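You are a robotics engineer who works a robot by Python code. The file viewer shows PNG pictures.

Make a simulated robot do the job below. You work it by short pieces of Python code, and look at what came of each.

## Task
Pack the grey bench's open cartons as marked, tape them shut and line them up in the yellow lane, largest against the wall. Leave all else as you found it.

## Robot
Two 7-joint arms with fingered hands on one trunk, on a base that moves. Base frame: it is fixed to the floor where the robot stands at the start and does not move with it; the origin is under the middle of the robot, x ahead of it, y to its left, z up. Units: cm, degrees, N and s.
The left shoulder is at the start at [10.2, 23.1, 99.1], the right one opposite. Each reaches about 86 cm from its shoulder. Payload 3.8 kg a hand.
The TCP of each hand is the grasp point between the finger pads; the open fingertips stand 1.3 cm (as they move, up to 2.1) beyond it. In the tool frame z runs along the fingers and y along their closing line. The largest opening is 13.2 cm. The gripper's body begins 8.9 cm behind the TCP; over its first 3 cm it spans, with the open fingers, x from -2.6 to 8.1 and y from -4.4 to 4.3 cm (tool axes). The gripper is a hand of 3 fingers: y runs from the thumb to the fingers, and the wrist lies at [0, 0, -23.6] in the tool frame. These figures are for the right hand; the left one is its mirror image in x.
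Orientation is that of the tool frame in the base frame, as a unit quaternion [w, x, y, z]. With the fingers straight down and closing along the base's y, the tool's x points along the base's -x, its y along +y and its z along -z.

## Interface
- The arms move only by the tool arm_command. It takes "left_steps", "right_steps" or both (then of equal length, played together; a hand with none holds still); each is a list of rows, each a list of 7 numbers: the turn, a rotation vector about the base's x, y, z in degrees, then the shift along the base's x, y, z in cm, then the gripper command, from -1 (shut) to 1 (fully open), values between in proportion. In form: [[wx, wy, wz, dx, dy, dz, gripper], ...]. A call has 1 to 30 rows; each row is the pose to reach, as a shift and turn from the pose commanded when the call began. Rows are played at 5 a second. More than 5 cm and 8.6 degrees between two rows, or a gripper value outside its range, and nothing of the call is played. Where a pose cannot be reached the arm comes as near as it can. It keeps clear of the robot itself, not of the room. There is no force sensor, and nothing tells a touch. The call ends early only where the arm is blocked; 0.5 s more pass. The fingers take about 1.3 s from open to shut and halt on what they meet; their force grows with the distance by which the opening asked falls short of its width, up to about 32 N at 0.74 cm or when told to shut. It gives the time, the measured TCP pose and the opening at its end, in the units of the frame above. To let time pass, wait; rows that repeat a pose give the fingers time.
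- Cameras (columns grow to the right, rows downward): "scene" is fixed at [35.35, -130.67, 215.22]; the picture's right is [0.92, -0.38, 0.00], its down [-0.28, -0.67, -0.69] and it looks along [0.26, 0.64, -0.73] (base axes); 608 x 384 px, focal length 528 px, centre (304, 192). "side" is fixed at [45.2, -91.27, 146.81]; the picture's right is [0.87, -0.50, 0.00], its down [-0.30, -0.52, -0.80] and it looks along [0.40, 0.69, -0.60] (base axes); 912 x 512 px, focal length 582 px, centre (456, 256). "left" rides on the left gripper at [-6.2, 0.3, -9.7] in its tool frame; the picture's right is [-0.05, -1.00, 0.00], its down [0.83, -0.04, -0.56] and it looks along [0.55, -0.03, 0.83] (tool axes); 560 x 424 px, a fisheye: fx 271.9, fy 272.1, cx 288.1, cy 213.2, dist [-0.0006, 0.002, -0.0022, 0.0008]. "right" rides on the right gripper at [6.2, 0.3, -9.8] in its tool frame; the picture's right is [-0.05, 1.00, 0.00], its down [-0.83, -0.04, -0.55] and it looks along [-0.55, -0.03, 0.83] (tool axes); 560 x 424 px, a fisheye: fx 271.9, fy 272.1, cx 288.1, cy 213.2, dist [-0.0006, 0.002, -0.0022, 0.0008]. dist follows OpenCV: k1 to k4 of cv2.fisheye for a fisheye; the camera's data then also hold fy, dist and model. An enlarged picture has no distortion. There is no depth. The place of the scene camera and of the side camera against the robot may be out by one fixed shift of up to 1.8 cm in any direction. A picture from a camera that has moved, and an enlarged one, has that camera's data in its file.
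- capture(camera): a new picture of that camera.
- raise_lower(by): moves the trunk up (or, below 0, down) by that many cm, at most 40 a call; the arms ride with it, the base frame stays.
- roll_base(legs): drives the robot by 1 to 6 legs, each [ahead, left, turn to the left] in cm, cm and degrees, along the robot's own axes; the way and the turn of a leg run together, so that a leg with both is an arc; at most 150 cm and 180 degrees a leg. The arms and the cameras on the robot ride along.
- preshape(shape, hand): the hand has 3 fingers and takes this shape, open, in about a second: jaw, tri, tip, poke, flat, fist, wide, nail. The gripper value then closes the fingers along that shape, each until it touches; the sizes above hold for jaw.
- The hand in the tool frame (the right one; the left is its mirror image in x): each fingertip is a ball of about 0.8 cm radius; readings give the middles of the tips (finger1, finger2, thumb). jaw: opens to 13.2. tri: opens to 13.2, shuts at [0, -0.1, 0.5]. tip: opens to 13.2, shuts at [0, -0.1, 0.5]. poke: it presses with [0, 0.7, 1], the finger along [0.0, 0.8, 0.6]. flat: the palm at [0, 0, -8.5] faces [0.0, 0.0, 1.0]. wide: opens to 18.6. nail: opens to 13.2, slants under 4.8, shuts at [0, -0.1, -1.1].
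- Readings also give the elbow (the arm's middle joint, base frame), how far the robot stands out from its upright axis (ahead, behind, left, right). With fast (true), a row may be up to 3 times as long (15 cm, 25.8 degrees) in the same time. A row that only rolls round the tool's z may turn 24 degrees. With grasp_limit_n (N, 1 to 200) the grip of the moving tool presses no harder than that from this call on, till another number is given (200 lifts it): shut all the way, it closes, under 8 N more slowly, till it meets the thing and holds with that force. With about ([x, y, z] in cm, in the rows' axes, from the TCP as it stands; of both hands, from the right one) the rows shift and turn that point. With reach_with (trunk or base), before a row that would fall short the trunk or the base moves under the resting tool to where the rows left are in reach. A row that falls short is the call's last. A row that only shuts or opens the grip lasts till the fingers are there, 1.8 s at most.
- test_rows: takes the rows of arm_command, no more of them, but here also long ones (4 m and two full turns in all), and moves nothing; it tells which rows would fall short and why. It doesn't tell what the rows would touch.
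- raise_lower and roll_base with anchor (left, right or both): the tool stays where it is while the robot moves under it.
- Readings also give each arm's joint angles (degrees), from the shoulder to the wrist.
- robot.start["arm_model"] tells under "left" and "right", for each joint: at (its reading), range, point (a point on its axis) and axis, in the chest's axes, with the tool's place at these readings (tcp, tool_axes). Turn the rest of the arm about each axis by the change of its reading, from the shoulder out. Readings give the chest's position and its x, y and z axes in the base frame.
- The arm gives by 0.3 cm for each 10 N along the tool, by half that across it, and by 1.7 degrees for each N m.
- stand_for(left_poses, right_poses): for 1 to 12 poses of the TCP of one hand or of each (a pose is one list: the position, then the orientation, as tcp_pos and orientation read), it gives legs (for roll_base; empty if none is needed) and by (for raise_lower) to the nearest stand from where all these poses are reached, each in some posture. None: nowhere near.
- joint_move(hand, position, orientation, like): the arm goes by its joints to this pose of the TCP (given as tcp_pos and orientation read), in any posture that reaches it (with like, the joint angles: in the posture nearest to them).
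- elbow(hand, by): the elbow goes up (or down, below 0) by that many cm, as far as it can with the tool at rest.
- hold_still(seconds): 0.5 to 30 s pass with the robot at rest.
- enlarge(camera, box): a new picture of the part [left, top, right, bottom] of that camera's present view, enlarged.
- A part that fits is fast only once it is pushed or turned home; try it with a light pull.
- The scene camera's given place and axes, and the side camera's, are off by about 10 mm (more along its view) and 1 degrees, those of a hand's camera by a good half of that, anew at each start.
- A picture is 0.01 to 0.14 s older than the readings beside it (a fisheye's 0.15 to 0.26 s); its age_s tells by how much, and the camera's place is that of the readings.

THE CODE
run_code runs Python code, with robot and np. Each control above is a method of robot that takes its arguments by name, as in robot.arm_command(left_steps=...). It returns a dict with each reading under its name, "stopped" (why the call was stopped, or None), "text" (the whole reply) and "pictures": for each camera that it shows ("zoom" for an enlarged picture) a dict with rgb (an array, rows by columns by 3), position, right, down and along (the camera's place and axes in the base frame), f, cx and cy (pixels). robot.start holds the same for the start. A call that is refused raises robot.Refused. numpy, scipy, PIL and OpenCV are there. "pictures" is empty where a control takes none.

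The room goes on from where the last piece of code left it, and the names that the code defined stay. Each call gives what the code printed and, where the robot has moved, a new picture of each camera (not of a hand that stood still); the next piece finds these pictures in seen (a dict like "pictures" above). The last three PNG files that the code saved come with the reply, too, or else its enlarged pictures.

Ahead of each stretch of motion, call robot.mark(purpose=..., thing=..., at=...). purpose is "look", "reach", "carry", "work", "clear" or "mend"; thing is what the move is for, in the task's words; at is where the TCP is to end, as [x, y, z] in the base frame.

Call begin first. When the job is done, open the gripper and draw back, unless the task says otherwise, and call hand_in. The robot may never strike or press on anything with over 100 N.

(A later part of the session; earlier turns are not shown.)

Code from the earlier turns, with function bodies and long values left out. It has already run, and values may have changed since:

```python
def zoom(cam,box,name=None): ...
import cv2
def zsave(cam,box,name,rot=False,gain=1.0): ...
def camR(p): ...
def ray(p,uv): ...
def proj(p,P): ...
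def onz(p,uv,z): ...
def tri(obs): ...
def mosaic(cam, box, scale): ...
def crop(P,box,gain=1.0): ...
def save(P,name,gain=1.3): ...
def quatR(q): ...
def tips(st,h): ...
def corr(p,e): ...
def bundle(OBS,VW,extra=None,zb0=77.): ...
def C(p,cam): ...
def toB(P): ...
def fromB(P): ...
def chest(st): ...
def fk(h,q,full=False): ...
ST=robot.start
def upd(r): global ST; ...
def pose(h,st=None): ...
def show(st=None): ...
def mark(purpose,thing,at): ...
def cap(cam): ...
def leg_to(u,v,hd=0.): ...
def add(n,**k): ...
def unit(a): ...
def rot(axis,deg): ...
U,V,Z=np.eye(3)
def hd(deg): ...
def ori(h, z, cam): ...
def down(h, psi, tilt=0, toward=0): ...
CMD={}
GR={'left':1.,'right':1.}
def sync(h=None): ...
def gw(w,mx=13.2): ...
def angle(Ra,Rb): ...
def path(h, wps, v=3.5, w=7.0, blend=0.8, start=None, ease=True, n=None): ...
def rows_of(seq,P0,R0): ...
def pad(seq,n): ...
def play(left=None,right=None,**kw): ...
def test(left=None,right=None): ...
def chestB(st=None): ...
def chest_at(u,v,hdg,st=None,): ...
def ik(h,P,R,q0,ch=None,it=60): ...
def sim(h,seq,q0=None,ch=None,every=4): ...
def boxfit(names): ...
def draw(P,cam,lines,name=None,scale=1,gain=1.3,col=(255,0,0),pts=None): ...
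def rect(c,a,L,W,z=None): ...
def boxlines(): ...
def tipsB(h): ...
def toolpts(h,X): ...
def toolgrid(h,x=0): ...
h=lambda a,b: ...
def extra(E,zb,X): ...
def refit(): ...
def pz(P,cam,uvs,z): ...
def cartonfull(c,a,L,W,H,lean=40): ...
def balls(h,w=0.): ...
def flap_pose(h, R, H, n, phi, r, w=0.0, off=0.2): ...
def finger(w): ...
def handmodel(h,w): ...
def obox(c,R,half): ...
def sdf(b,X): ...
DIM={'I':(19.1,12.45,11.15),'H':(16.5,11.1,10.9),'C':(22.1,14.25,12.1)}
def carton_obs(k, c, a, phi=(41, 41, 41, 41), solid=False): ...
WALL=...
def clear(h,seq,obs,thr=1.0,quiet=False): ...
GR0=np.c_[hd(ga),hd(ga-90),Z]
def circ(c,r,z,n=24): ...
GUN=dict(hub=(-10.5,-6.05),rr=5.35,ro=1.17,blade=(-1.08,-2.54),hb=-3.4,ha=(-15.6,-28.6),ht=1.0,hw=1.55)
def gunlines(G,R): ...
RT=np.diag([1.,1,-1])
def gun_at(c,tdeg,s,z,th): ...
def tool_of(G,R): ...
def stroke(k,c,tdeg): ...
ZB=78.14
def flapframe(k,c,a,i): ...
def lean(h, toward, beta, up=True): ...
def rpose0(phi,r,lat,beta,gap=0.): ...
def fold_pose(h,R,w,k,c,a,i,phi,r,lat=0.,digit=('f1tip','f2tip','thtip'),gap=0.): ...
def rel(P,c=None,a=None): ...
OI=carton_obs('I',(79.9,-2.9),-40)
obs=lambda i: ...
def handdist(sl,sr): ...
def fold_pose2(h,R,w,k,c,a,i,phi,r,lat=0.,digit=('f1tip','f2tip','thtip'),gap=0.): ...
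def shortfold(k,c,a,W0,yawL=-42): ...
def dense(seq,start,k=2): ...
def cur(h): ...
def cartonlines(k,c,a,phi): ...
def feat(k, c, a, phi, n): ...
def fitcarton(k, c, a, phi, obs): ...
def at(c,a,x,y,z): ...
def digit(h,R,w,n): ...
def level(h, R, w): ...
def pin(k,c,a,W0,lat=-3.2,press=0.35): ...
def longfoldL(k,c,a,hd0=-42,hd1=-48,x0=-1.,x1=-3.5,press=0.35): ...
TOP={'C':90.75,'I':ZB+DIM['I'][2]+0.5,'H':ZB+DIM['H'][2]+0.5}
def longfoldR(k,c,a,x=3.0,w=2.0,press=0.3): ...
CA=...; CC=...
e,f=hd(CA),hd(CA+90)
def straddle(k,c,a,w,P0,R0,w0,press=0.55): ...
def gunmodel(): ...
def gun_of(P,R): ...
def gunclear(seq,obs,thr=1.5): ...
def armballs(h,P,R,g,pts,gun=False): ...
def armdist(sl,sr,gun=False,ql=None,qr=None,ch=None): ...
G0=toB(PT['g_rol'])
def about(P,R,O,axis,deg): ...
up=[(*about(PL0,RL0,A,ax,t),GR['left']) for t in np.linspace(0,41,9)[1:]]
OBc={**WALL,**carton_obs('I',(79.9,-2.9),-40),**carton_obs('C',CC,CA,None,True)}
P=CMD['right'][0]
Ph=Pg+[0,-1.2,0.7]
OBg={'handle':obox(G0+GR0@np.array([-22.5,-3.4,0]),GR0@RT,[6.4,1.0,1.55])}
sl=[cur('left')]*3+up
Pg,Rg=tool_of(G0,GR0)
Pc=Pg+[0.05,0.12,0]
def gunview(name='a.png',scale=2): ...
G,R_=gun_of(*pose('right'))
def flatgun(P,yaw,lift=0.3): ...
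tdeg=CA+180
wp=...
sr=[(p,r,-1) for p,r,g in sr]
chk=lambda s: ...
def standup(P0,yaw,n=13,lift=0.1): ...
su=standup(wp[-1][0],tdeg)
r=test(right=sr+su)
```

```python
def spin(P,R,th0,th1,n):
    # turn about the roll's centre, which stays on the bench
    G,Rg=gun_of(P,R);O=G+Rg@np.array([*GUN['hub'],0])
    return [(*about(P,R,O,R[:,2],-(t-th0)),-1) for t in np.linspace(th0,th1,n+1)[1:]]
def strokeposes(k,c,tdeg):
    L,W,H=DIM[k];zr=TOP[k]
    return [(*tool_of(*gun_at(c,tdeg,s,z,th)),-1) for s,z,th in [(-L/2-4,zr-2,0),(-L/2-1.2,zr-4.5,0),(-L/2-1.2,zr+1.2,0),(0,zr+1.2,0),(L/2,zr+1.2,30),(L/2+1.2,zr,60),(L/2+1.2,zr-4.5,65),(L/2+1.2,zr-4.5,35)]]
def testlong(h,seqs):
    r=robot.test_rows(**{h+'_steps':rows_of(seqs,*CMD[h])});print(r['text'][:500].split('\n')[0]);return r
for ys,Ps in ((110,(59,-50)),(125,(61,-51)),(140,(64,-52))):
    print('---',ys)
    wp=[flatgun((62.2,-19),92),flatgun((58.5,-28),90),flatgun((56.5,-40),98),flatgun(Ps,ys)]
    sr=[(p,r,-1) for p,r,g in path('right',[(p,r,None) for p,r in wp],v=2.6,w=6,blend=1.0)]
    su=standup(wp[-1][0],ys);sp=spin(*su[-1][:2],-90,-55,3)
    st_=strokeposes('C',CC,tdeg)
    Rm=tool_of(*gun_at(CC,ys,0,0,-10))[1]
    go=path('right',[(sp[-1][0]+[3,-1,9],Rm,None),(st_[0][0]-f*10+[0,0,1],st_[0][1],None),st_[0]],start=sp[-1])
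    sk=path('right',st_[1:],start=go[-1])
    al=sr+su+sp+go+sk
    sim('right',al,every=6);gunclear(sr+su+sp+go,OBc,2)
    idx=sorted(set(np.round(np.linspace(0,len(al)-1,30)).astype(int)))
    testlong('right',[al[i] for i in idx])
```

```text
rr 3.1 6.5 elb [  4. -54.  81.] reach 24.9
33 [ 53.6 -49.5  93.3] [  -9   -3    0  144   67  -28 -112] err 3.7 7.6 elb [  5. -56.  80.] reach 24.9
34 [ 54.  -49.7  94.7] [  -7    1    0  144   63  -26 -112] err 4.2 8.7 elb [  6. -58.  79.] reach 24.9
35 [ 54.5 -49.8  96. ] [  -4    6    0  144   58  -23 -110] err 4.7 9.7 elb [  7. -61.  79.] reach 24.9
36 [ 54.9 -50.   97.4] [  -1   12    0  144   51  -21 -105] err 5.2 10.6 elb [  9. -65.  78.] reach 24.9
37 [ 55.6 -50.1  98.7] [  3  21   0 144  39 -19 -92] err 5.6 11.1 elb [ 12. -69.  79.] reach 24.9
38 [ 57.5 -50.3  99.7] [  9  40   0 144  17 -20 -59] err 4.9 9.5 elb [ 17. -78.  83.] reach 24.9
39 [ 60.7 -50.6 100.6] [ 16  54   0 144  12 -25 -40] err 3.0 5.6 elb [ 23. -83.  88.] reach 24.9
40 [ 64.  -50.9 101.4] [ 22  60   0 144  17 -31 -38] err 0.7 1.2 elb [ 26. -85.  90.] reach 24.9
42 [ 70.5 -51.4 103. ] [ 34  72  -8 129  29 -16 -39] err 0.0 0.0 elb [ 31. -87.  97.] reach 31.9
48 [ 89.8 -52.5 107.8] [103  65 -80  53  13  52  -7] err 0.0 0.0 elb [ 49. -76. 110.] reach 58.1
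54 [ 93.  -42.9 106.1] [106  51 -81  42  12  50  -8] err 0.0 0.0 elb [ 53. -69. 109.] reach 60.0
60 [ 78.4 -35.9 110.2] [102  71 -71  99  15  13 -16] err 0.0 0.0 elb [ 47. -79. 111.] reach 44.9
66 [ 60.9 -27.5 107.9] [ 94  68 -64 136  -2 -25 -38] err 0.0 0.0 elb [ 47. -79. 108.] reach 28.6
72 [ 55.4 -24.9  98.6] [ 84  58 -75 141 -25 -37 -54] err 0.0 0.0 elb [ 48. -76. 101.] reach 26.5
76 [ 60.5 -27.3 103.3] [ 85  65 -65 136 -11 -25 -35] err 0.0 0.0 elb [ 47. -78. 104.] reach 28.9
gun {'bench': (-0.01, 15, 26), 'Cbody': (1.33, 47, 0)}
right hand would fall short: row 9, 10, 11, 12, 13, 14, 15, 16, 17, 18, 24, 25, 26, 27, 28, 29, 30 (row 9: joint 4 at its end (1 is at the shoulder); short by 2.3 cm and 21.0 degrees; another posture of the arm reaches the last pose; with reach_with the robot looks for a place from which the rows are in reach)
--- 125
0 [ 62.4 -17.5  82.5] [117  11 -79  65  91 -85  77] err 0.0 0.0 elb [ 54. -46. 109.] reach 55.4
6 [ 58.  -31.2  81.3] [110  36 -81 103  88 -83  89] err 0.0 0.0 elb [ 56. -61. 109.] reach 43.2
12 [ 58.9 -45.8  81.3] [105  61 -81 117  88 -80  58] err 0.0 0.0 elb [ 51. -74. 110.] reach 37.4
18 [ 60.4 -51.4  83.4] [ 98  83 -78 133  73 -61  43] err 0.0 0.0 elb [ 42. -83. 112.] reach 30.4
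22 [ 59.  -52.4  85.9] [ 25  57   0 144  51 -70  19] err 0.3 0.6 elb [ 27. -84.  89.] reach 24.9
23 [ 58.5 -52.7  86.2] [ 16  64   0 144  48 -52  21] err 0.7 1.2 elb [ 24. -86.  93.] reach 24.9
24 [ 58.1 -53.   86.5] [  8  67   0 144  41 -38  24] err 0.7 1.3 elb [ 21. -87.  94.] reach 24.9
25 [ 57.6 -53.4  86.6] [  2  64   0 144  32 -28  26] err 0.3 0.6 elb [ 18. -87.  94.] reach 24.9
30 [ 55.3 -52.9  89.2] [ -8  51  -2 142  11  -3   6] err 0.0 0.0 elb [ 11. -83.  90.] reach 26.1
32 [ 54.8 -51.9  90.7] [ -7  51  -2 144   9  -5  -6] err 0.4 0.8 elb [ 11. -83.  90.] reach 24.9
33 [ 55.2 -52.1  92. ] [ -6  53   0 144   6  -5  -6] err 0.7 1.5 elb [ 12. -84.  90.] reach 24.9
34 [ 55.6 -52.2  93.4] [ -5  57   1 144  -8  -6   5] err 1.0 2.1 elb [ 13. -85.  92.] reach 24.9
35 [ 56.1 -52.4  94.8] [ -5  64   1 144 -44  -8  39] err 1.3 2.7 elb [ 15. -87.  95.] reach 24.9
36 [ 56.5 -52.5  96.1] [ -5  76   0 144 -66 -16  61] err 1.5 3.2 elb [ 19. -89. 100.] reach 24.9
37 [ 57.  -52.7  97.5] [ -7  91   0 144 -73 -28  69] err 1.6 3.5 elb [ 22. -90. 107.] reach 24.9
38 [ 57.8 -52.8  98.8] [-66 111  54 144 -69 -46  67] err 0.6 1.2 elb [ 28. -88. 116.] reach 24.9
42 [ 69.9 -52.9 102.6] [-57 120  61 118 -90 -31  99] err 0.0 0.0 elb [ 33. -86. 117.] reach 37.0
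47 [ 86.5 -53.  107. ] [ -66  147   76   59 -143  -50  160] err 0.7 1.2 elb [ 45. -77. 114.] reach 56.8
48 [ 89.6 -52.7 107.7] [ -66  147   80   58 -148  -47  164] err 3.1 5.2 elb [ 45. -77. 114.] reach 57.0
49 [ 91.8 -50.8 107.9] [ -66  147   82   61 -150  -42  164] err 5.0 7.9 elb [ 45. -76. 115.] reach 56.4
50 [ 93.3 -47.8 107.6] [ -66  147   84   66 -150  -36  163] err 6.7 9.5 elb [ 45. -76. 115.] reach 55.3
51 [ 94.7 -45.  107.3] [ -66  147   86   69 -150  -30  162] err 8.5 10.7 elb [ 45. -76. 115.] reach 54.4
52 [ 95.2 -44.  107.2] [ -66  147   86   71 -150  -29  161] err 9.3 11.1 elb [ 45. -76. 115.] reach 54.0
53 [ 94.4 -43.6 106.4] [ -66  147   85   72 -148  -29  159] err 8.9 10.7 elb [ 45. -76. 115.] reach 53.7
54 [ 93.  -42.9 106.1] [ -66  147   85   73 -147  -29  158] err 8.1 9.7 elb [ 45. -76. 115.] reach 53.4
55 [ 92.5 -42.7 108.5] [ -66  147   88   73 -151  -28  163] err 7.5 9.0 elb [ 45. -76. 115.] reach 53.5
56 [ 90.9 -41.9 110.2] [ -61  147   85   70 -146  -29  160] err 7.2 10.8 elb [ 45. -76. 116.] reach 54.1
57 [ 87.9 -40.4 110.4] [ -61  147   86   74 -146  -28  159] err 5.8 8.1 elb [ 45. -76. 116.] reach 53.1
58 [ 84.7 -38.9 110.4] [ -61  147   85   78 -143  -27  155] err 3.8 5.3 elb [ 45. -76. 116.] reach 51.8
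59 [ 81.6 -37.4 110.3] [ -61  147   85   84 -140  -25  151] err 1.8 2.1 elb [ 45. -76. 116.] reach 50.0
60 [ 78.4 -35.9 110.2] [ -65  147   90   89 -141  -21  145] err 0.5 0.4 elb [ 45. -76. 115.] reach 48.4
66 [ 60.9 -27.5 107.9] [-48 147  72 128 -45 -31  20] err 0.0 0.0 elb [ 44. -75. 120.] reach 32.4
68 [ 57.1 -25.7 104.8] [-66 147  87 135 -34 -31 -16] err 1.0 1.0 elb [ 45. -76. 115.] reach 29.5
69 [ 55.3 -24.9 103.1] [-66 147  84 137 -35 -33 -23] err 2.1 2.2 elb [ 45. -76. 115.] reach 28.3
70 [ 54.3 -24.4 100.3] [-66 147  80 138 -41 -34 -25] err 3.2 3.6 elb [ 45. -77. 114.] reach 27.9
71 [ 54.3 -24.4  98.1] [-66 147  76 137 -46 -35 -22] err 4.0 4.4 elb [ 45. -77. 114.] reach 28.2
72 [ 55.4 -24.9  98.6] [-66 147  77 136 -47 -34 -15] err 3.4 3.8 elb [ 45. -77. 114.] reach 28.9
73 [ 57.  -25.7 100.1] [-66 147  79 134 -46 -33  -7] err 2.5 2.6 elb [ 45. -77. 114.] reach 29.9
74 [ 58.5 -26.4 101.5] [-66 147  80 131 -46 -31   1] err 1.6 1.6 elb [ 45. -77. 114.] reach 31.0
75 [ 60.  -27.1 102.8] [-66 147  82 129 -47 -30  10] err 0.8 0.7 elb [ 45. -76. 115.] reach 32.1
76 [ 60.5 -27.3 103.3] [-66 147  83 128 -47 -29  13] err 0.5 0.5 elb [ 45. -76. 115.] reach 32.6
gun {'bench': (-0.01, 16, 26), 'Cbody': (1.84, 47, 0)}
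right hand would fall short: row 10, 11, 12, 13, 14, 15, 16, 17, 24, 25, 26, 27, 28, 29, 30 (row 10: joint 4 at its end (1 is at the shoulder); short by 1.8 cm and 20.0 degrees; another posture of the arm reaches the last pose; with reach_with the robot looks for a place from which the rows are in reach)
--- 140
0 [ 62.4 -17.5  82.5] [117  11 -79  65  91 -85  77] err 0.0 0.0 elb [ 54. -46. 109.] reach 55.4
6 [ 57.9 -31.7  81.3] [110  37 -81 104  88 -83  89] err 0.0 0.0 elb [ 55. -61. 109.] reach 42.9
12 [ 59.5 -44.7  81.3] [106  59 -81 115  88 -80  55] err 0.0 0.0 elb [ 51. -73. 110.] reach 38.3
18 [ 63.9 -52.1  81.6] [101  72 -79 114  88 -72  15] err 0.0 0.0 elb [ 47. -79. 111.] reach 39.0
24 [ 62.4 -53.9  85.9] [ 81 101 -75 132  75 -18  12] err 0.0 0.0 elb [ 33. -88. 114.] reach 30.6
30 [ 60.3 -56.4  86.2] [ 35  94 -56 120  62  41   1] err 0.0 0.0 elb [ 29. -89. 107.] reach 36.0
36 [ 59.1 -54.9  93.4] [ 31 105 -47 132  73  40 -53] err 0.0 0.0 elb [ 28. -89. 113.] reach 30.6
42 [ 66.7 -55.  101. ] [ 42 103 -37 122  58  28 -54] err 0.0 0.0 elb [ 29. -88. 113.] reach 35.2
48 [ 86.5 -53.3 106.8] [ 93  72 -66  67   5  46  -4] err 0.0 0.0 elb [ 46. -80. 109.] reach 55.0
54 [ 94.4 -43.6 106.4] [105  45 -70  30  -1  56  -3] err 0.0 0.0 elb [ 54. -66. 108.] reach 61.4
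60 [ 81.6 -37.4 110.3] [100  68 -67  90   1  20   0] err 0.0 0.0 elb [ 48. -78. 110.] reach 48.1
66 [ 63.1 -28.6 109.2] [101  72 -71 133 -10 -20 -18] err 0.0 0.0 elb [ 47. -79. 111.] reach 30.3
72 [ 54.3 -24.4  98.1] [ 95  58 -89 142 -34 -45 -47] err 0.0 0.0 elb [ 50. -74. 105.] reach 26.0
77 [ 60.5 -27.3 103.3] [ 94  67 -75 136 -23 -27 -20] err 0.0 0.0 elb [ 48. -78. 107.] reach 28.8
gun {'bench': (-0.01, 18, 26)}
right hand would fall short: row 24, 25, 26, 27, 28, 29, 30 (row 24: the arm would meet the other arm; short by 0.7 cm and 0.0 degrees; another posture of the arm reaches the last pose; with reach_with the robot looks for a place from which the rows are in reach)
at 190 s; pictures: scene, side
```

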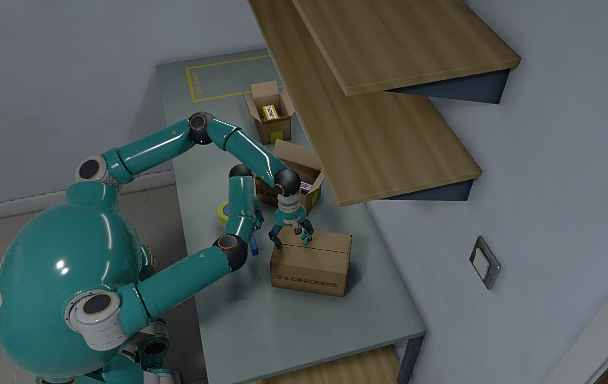

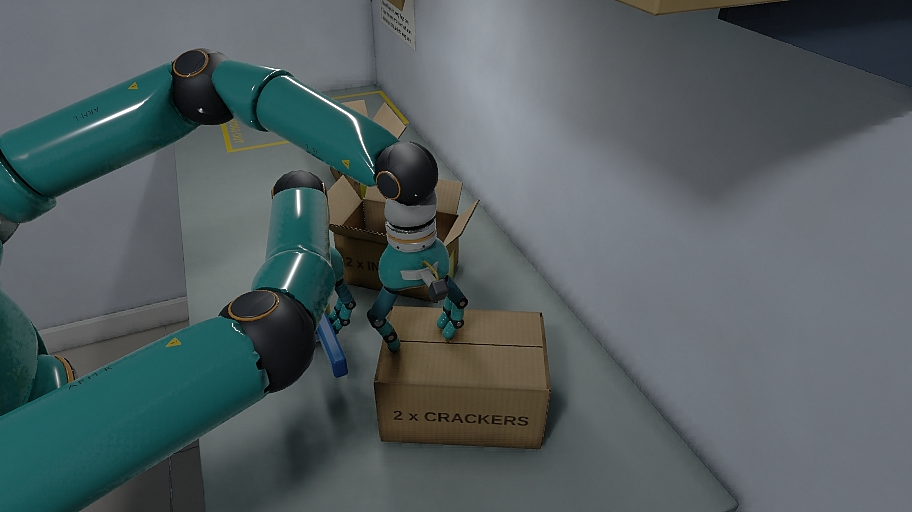

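```python
import inspect
show()
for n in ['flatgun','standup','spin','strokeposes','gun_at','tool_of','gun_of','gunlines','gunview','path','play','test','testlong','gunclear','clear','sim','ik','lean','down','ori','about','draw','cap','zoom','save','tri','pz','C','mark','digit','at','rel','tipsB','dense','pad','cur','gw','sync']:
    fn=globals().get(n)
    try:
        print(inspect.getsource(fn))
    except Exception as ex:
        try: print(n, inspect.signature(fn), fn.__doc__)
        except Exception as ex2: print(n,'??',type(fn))
```

```text
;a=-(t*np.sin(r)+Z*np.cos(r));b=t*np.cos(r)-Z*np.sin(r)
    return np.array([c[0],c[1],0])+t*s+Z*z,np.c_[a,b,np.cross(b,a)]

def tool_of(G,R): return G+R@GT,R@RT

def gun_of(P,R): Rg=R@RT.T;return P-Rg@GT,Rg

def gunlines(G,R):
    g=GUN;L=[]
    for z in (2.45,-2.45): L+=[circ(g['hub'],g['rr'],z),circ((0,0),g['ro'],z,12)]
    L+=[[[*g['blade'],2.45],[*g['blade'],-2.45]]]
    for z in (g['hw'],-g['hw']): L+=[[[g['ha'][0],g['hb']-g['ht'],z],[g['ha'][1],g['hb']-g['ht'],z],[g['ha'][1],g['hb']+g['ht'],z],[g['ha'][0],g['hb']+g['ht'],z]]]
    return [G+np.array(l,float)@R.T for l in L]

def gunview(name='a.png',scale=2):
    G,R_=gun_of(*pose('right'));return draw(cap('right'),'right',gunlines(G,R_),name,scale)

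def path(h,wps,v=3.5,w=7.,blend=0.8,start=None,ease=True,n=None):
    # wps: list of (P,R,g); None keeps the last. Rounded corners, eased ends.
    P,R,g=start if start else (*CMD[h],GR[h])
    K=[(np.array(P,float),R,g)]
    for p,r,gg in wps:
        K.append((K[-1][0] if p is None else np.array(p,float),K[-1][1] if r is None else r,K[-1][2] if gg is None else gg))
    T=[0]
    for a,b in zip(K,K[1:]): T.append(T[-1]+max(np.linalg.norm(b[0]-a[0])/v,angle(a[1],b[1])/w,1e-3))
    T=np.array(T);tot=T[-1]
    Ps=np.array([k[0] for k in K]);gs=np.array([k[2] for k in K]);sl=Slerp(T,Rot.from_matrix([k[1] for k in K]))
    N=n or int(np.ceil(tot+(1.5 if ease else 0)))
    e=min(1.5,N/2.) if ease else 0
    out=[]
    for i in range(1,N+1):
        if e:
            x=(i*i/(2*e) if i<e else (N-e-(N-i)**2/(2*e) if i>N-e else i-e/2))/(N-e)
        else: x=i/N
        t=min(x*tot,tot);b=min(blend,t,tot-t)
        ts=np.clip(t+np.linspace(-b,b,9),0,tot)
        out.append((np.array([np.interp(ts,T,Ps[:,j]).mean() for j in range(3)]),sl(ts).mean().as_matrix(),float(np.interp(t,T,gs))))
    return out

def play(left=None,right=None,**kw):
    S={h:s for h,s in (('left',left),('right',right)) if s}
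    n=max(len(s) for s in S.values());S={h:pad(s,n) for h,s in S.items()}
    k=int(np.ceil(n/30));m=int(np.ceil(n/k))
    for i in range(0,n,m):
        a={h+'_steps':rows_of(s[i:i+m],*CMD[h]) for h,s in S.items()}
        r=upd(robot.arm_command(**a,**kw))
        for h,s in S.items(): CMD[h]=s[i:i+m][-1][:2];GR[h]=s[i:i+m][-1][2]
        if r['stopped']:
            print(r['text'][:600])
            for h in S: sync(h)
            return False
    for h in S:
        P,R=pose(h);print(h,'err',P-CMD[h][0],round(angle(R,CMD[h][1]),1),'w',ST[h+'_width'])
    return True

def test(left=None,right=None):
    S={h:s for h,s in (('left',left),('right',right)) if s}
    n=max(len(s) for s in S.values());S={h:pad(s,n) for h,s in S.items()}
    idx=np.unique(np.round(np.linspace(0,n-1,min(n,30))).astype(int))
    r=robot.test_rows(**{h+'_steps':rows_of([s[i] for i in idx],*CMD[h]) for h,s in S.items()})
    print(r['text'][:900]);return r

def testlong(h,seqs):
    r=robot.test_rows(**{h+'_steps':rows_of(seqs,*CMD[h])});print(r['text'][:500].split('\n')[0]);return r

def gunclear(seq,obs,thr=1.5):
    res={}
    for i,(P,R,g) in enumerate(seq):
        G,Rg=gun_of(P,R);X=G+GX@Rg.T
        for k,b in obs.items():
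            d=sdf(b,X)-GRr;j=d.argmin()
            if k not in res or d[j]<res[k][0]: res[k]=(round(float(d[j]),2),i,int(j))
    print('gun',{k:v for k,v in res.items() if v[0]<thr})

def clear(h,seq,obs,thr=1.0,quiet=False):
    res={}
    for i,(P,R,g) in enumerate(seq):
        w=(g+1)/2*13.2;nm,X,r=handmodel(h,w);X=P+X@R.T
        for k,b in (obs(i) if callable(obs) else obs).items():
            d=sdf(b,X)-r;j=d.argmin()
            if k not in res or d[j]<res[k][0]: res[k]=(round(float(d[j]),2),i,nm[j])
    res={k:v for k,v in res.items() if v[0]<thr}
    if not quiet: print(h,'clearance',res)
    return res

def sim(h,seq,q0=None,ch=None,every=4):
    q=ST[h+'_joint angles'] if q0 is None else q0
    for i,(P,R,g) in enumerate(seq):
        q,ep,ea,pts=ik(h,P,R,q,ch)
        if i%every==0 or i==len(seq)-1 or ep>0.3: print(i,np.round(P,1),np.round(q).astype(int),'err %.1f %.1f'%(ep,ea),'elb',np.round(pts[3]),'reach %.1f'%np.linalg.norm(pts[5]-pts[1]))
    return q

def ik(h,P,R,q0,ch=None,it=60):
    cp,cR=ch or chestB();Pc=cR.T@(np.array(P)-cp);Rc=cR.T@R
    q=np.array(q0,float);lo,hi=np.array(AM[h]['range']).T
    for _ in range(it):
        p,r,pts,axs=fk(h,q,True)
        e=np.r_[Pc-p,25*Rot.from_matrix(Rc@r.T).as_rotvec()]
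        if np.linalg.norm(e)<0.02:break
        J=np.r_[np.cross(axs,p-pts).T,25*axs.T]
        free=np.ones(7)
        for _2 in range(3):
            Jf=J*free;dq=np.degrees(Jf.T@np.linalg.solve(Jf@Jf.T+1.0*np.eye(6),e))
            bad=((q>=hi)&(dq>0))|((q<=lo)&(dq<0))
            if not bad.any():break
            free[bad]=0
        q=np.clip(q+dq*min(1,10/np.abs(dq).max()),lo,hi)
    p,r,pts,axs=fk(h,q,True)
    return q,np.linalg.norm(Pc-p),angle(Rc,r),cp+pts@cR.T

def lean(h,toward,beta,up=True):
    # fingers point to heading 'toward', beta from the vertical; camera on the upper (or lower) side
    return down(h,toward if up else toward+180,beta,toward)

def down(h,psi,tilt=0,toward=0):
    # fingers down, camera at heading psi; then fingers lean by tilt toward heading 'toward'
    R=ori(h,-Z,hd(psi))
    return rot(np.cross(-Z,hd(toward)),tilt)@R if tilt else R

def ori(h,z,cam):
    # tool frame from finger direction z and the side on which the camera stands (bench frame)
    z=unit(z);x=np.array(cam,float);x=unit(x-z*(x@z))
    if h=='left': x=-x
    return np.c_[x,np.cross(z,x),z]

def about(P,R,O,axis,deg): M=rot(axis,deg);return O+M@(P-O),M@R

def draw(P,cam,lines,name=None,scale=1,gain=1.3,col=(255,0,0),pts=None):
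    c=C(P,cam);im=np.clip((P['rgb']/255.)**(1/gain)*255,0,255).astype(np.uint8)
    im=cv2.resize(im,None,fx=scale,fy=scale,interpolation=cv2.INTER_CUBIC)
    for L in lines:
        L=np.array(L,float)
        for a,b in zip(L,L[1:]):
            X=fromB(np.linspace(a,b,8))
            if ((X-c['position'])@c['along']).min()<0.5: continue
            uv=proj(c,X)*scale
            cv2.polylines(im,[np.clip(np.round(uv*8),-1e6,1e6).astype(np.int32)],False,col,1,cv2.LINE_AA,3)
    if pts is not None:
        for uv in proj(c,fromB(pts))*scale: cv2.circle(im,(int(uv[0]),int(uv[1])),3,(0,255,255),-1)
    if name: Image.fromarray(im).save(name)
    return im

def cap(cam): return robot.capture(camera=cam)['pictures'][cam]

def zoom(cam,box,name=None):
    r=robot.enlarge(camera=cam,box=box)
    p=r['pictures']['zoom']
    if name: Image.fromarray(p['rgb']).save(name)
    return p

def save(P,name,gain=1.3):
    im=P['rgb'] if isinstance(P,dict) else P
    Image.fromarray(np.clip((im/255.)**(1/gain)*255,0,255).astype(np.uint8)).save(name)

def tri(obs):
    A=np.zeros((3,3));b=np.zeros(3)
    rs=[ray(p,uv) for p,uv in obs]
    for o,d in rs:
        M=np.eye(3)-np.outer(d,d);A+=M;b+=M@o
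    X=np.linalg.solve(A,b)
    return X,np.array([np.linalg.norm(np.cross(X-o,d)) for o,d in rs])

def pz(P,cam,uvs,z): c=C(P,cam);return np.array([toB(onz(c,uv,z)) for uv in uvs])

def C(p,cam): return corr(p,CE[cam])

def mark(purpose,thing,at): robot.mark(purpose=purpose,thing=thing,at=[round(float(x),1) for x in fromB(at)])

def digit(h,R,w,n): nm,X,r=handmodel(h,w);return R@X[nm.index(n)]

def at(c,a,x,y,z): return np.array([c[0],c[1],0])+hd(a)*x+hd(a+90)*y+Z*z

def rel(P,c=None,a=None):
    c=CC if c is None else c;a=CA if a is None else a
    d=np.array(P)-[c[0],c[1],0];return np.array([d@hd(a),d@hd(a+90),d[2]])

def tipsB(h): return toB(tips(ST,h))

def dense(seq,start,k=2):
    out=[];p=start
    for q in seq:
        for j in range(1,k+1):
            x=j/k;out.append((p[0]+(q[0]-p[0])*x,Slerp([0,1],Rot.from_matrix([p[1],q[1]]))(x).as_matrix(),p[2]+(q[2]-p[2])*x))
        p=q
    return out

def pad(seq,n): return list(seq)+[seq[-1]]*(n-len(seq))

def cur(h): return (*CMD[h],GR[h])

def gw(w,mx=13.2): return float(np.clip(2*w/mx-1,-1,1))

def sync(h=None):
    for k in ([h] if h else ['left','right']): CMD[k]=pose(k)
at 190 s; pictures: none, as the robot has not moved
```

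```python
show()
print(GUN)
save(cap('side'),'a.png');save(cap('scene'),'b.png');save(cap('right'),'c.png')
```

```text
left P [ 73.17 -33.29  92.15] x [-0.02  1.   -0.07] z [ 0.02 -0.07 -1.  ] w 5.69 q [132.3, 36.3, -100.2, 70.2, -62.7, 75.1, -122.9] elb [ 54.08  -8.51 119.85]
right P [ 62.33 -16.85  83.06] x [-0.03  1.   -0.01] z [ 0.   -0.01 -1.  ] w 1.75 q [117.6, 9.4, -79.2, 63.7, 91.0, -85.7, 77.4] elb [ 53.9  -45.27 108.69]
base [ 14.98 -33.18] 0.15 chest [ 18.74 -33.33 108.73] [0.8983, -0.0997, -0.428] trunk [-38.7, 9.5] t 189.9 out [64.7, 28.0, 32.2, 31.3]
{'hub': (-10.5, -6.05), 'rr': 5.35, 'ro': 1.17, 'blade': (-1.08, -2.54), 'hb': -3.4, 'ha': (-16.2, -28.9), 'ht': 1.0, 'hw': 1.55}
at 190 s; pictures: a.png, b.png, c.png
```

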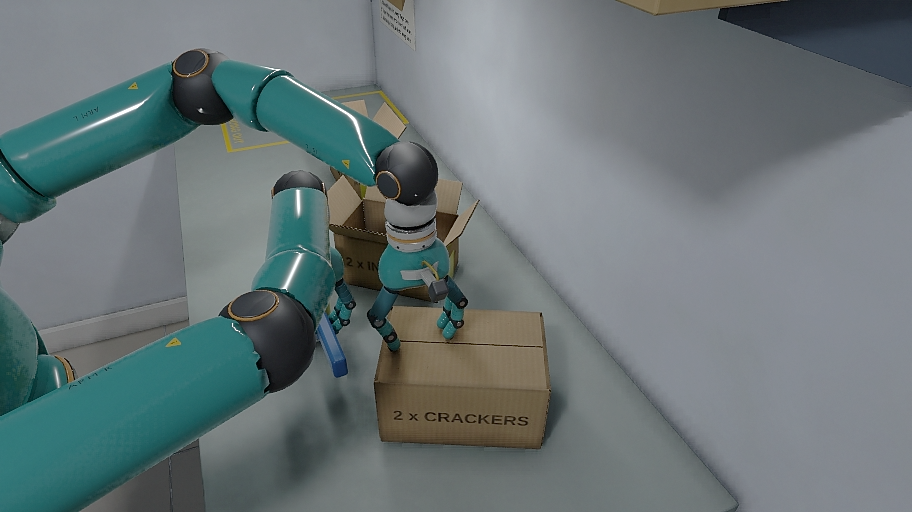

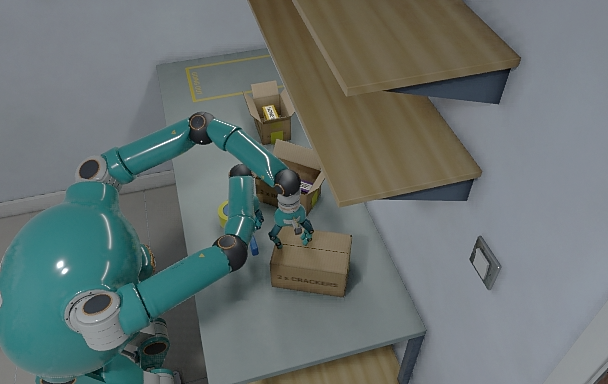

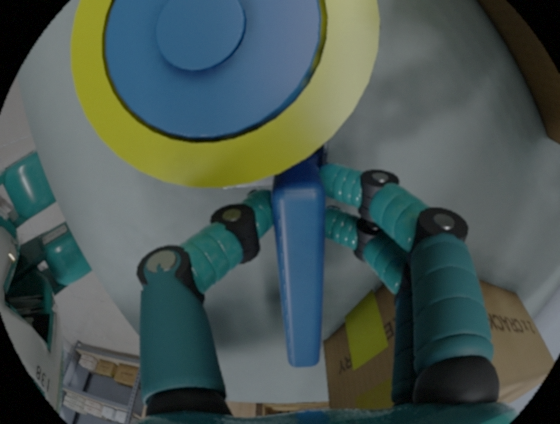

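```python
print(len(sr),len(su),len(sp),len(go),len(sk))
for nm,S in (('sr',sr),('su',su),('sp',sp),('go',go),('sk',sk)):
    print(nm)
    for i in sorted(set([0,len(S)//3,2*len(S)//3,len(S)-1])):
        P,R,g=S[i];G,Rg=gun_of(P,R);print('  ',i,np.round(P,1),'G',np.round(G,1),'a',np.round(Rg[:,0],2),'z',np.round(R[:,2],2))
print(CMD['right'][0],GR,tdeg,CC,CA,TOP)
print(list(OBc.keys()) if isinstance(OBc,dict) else OBc, list(OI.keys()), list(WALL.keys()))
obs={**OBc,**{'I'+k:v for k,v in OI.items()},**WALL}
gunclear(sr+su+sp,obs,3);clear('right',sr+su+sp,obs,3)
q=sim('right',sr+su+sp,every=4)
```

```text
18 13 3 20 24
sr
   0 [ 62.4 -17.5  82.5] G [65.1  1.  82.5] a [-0.03  1.    0.  ] z [ 0.  0. -1.]
   6 [ 57.9 -31.7  81.3] G [ 60.5 -13.2  81.3] a [-0.04  1.    0.  ] z [ 0.  0. -1.]
   12 [ 59.5 -44.7  81.3] G [ 54.9 -26.6  81.3] a [-0.42  0.91  0.  ] z [ 0.  0. -1.]
   17 [ 64.  -52.   81.3] G [ 52.1 -37.6  81.3] a [-0.77  0.64  0.  ] z [ 0.  0. -1.]
su
   0 [ 63.9 -52.1  81.6] G [ 51.9 -37.7  82. ] a [-0.77  0.64  0.  ] z [ 0.08  0.09 -0.99]
   4 [ 63.  -53.2  84.8] G [ 50.7 -39.2  86.7] a [-0.77  0.64  0.  ] z [ 0.37  0.44 -0.82]
   8 [ 61.7 -54.7  86.5] G [ 48.6 -41.7  89.5] a [-0.77  0.64  0.  ] z [ 0.57  0.68 -0.46]
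   12 [ 60.3 -56.4  86.2] G [ 46.2 -44.6  89.6] a [-0.77  0.64  0.  ] z [ 0.64  0.77 -0.  ]
sp
   0 [ 59.8 -56.   87.8] G [ 45.4 -43.9  87.4] a [-0.75  0.63 -0.2 ] z [ 0.64  0.77 -0.  ]
   1 [ 59.  -55.3  89.2] G [ 45.  -43.6  85. ] a [-0.7   0.59 -0.4 ] z [ 0.64  0.77 -0.  ]
   2 [ 58.  -54.5  90.3] G [ 45.  -43.6  82.5] a [-0.63  0.53 -0.57] z [ 0.64  0.77 -0.  ]
go
   0 [ 58.2 -54.6  90.8] G [ 45.4 -43.8  82.3] a [-0.61  0.51 -0.61] z [ 0.64  0.77 -0.  ]
   6 [ 61.2 -55.4  98.9] G [ 55.6 -50.7  81.6] a [-0.17  0.14 -0.98] z [0.64 0.77 0.  ]
   13 [ 83.2 -53.6 105.9] G [ 79.5 -51.5  87.6] a [-0.04  0.03 -1.  ] z [0.49 0.87 0.  ]
   19 [ 95.2 -44.  107.2] G [ 92.1 -42.5  88.8] a [ 0.  0. -1.] z [0.43 0.9  0.  ]
sk
   0 [ 94.4 -43.6 106.4] G [ 91.3 -42.1  88. ] a [ 0. -0. -1.] z [ 0.43  0.9  -0.  ]
   8 [ 75.3 -34.4 110.1] G [ 75.2 -34.4  91.4] a [ 0.16 -0.08 -0.98] z [0.43 0.9  0.  ]
   16 [ 55.3 -24.9 103.1] G [ 67.7 -30.8  90.4] a [ 0.76 -0.37 -0.53] z [0.43 0.9  0.  ]
   23 [ 60.5 -27.3 103.3] G [ 67.5 -30.7  86.2] a [ 0.52 -0.25 -0.82] z [0.43 0.9  0.  ]
[ 62.44 -16.85  82.99] {'left': -0.13636363636363624, 'right': -1.0} 154.40055950359255 [ 78.55 -35.99] -25.599440496407446 {'C': 90.75, 'I': 89.79, 'H': 89.54}
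['wall', 'bench', 'shelf', 'lwall', 'Iwall0', 'Iflap0', 'Iwall1', 'Iflap1', 'Iwall2', 'Iflap2', 'Iwall3', 'Iflap3', 'Cbody'] ['Iwall0', 'Iflap0', 'Iwall1', 'Iflap1', 'Iwall2', 'Iflap2', 'Iwall3', 'Iflap3'] ['wall', 'bench', 'shelf', 'lwall']
gun {'bench': (-0.01, 18, 26), 'Iwall1': (2.76, 1, 0), 'Iwall3': (2.76, 1, 0), 'IIwall1': (2.76, 1, 0), 'IIwall3': (2.76, 1, 0)}
right clearance {'bench': (1.85, 17, 'f1tip')}
0 [ 62.4 -17.5  82.5] [117  11 -79  65  91 -85  77] err 0.0 0.0 elb [ 54. -46. 109.] reach 55.4
4 [ 59.1 -26.7  81.3] [112  28 -81  93  88 -83  89] err 0.0 0.0 elb [ 56. -56. 108.] reach 46.9
8 [ 57.  -36.8  81.3] [108  46 -81 113  87 -82  85] err 0.0 0.0 elb [ 54. -66. 109.] reach 39.4
12 [ 59.5 -44.7  81.3] [106  59 -81 115  88 -80  55] err 0.0 0.0 elb [ 51. -73. 110.] reach 38.3
16 [ 63.6 -51.4  81.3] [104  67 -81 109  90 -79  18] err 0.0 0.0 elb [ 49. -77. 111.] reach 40.9
20 [ 63.5 -52.6  83.4] [ 96  83 -76 123  84 -57  14] err 0.0 0.0 elb [ 42. -83. 112.] reach 35.0
24 [ 62.4 -53.9  85.9] [ 81 101 -75 132  75 -18  12] err 0.0 0.0 elb [ 33. -88. 114.] reach 30.6
28 [ 61.  -55.6  86.6] [ 39 101 -53 127  70  24   1] err 0.0 0.0 elb [ 29. -89. 111.] reach 32.8
32 [ 59.  -55.3  89.2] [ 32  98 -52 127  67  40 -26] err 0.0 0.0 elb [ 28. -89. 109.] reach 33.0
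33 [ 58.  -54.5  90.3] [ 30 100 -50 131  70  40 -41] err 0.0 0.0 elb [ 28. -89. 110.] reach 31.3
at 190 s; pictures: none, as the robot has not moved
```

```python
mark('carry','tape gun',sp[-1][0])
ok=play(right=sr+su+sp)
show()
gunview('a.png',2)
G,Rg_=gun_of(*pose('right'))
draw(cap('side'),'side',gunlines(G,Rg_),'b.png',1.5);draw(cap('scene'),'scene',gunlines(G,Rg_),'c.png',2);
```

```text
Traceback (most recent call last):
  File "code82", line 2, in <module>
    ok=play(right=sr+su+sp)
  File "code21", line 53, in play
    r=upd(robot.arm_command(**a,**kw))
          ~~~~~~~~~~~~~~~~~^^^^^^^^^^
Refused: row 15 steps farther than a row can; nothing moved
at 194 s; pictures: scene, right, side
```

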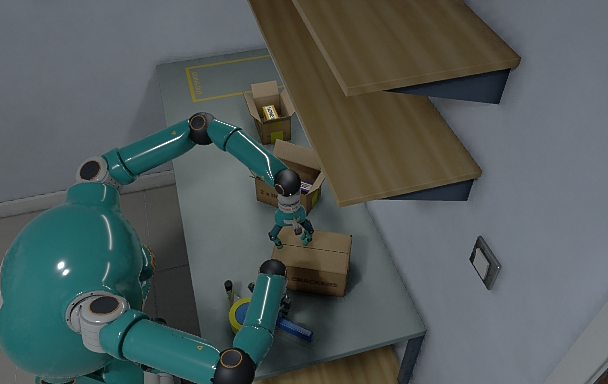

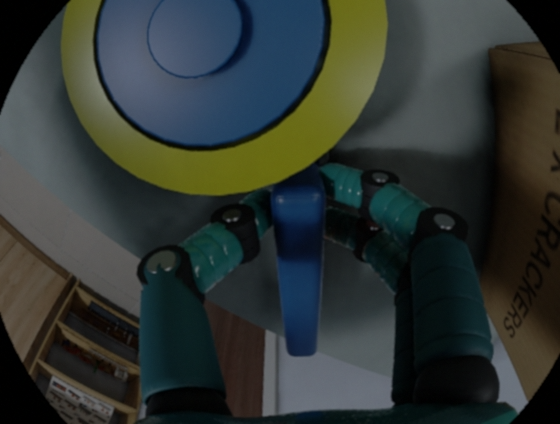

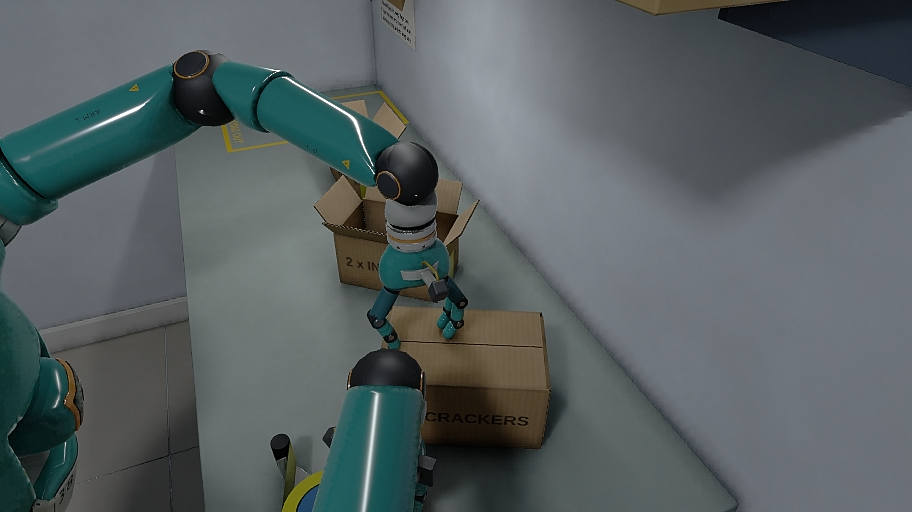

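```python
show();print(CMD['right'][0])
gunview('a.png',2)
G,Rg_=gun_of(*pose('right'))
z=zoom('scene',[200,265,330,347]);draw(z,'scene',gunlines(G,Rg_),'b.png',1.5);
```

```text
left P [ 73.18 -33.29  92.12] x [-0.02  1.   -0.07] z [ 0.01 -0.07 -1.  ] w 5.66 q [133.0, 36.6, -100.1, 70.4, -62.6, 75.5, -122.8] elb [ 54.42  -8.84 120.1 ]
right P [ 63.5  -51.39  81.37] x [-0.74  0.67 -0.  ] z [ 0. -0. -1.] w 1.75 q [104.7, 67.5, -81.4, 110.1, 90.4, -78.7, 18.1] elb [ 48.96 -76.91 110.74]
base [ 14.98 -33.18] 0.15 chest [ 18.96 -33.31 108.38] [0.8953, -0.0993, -0.4343] trunk [-38.7, 9.5] t 193.7 out [64.7, 28.0, 32.3, 50.6]
[ 63.64 -51.43  81.29]
at 194 s; pictures: a.png, b.png
```

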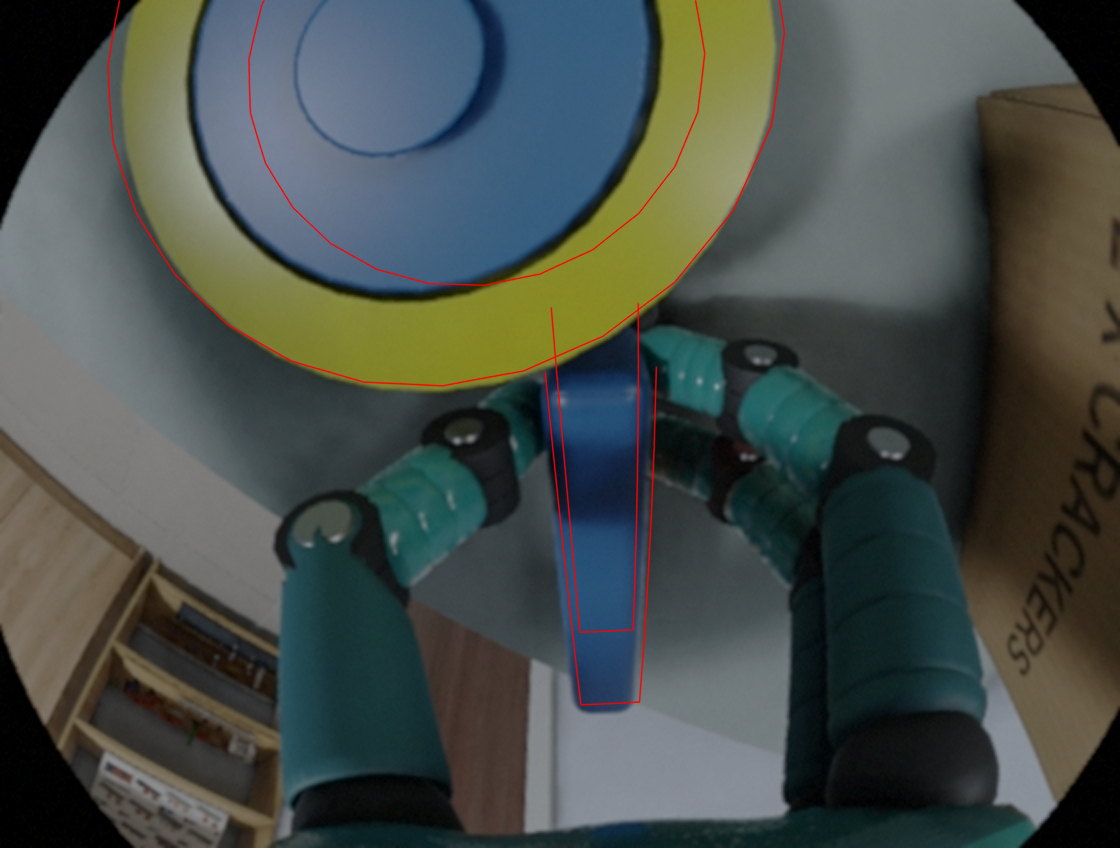

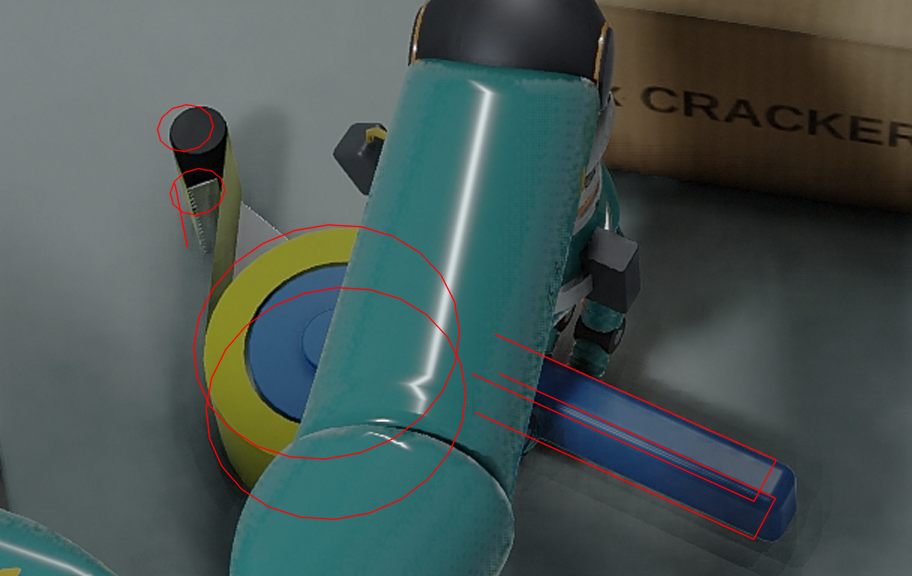

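```python
sp2=spin(su[-1][0],su[-1][1],-90,-55,5)
mark('carry','tape gun',sp2[-1][0])
ok=play(right=sr[17:]+su+sp2)
show()
gunview('a.png',2)
G,Rg_=gun_of(*pose('right'))
draw(cap('side'),'side',gunlines(G,Rg_),'b.png',1.5);z=zoom('scene',[180,255,330,350]);draw(z,'scene',gunlines(G,Rg_),'c.png',1.5);
```

```text
right err [-0.02 -0.09  0.15] 0.2 w 1.73
left P [ 73.21 -33.29  92.15] x [-0.02  1.   -0.07] z [ 0.02 -0.07 -1.  ] w 5.7 q [132.2, 36.3, -100.3, 70.1, -62.7, 75.1, -123.0] elb [ 54.11  -8.45 119.96]
right P [ 58.02 -54.6   90.44] x [-0.63  0.53 -0.57] z [0.65 0.76 0.  ] w 1.73 q [-1.8, 73.1, -2.1, 129.0, 15.6, 17.1, 6.9] elb [ 18.93 -88.28  98.17]
base [ 14.98 -33.18] 0.15 chest [ 18.88 -33.27 108.83] [0.8986, -0.0996, -0.4273] trunk [-38.7, 9.5] t 198.5 out [64.8, 28.0, 32.2, 62.8]
at 198 s; pictures: scene, right, side, a.png, b.png, c.png
```

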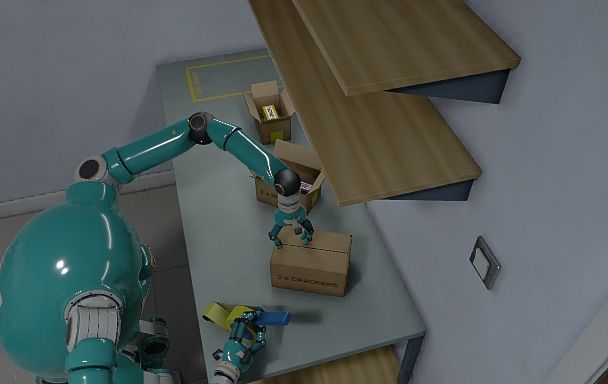

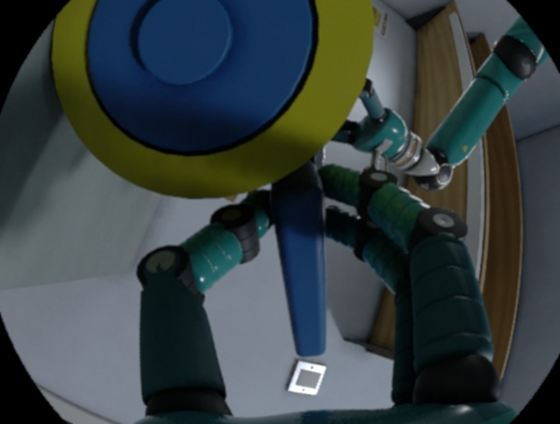

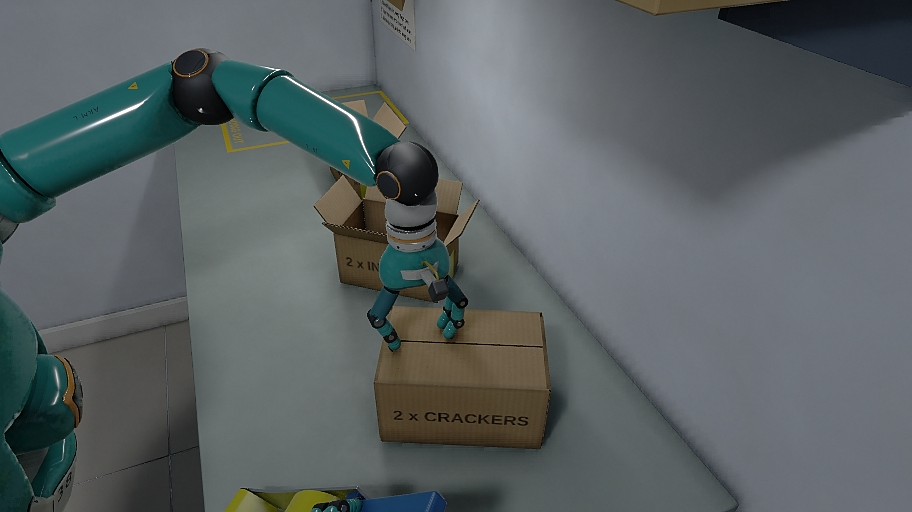

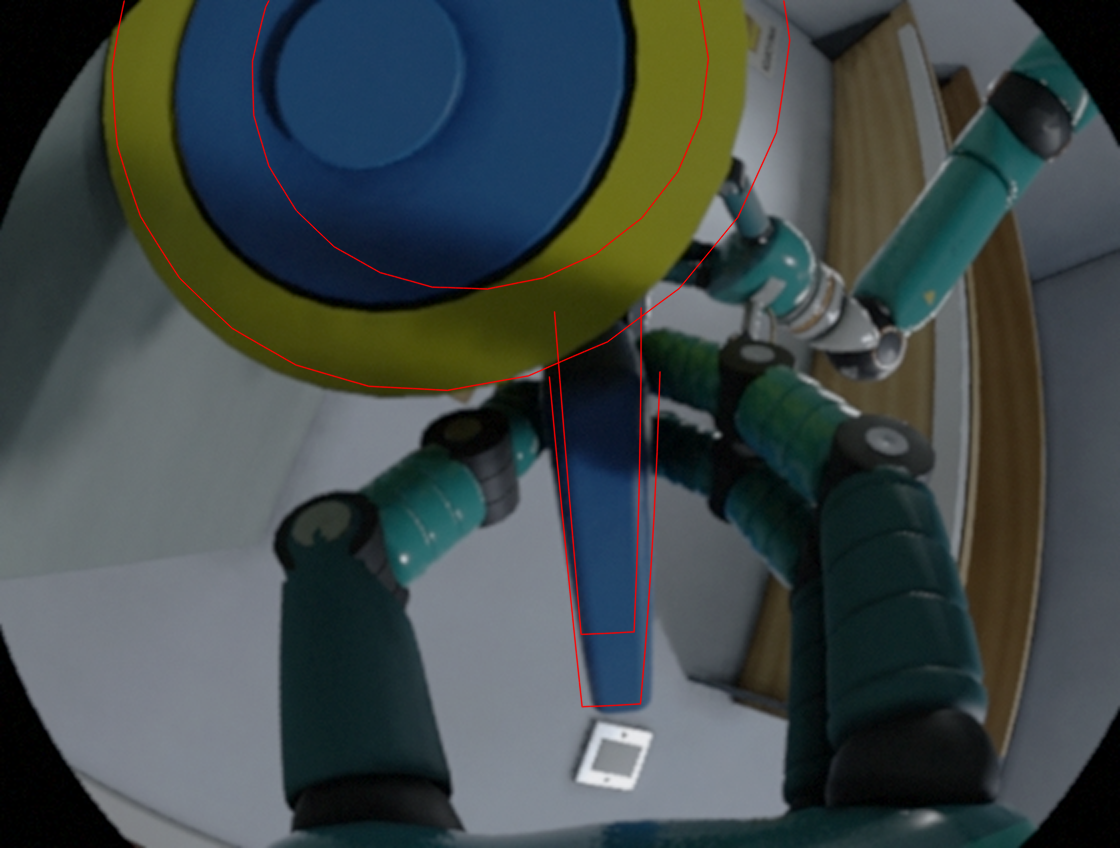

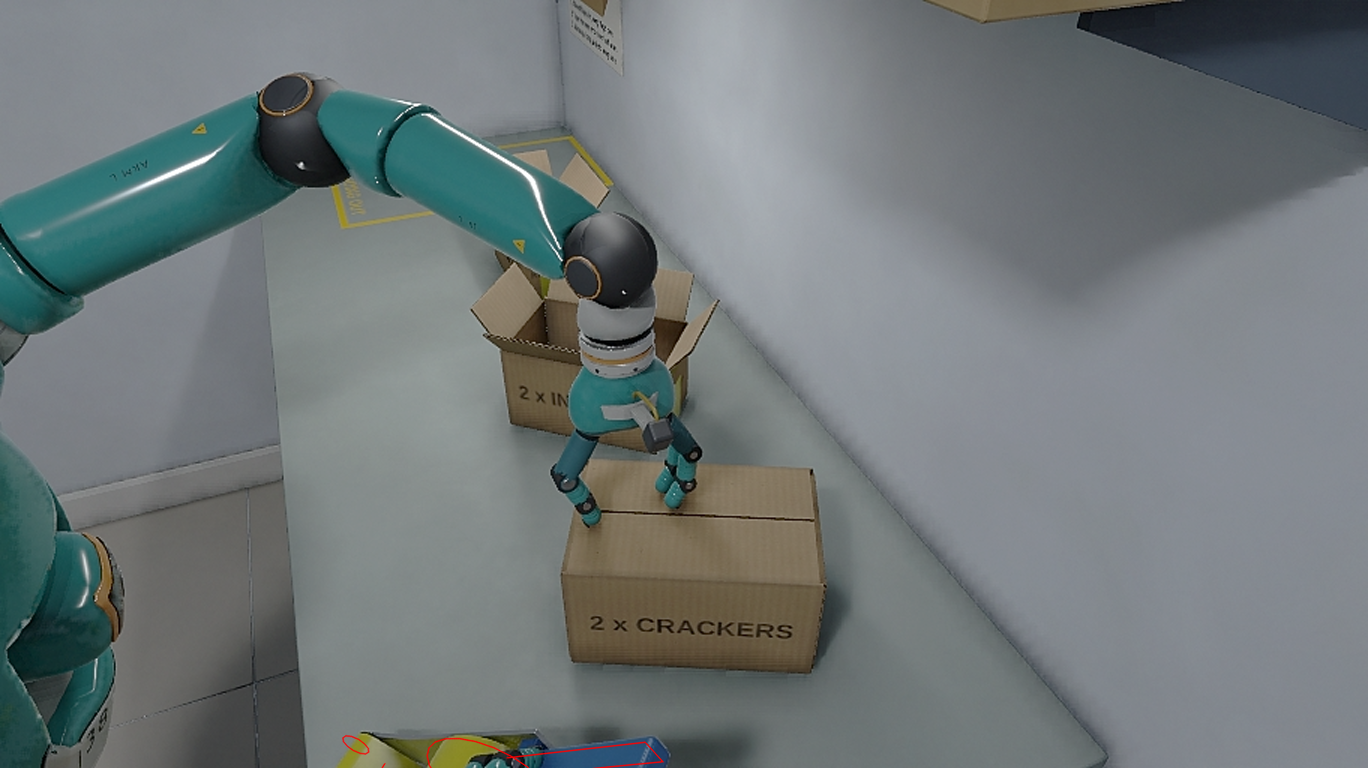

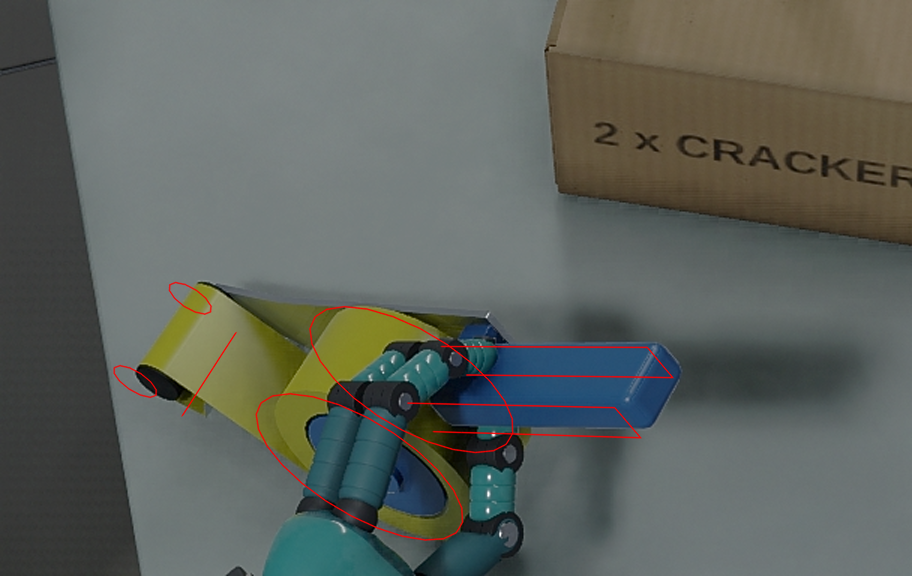

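```python
from scipy.optimize import least_squares
pr_=cap('right');im=pr_['rgb']
hsv=cv2.cvtColor(im,cv2.COLOR_RGB2HSV)
for p in [(100,170),(330,100),(120,50),(200,120),(300,250),(305,330),(200,260),(350,190),(30,100),(290,200)]: print(p,im[p[1],p[0]],hsv[p[1],p[0]])
z=zoom('right',[230,150,380,380]);save(z,'a.png',1.8)
z=zoom('scene',[195,295,255,340]);save(z,'b.png',1.4)
```

```text
(100, 170) [87 94 97] [99 26 97]
(330, 100) [90 91 16] [ 30 210  91]
(120, 50) [15 43 78] [107 206  78]
(200, 120) [ 6 16 35] [110 211  35]
(300, 250) [18 44 80] [107 198  80]
(305, 330) [23 52 88] [107 188  88]
(200, 260) [10 54 55] [ 91 209  55]
(350, 190) [ 3 18 14] [ 82 213  18]
(30, 100) [27 34 35] [94 58 35]
(290, 200) [ 6 10 19] [111 174  19]
at 198 s; pictures: a.png, b.png
```

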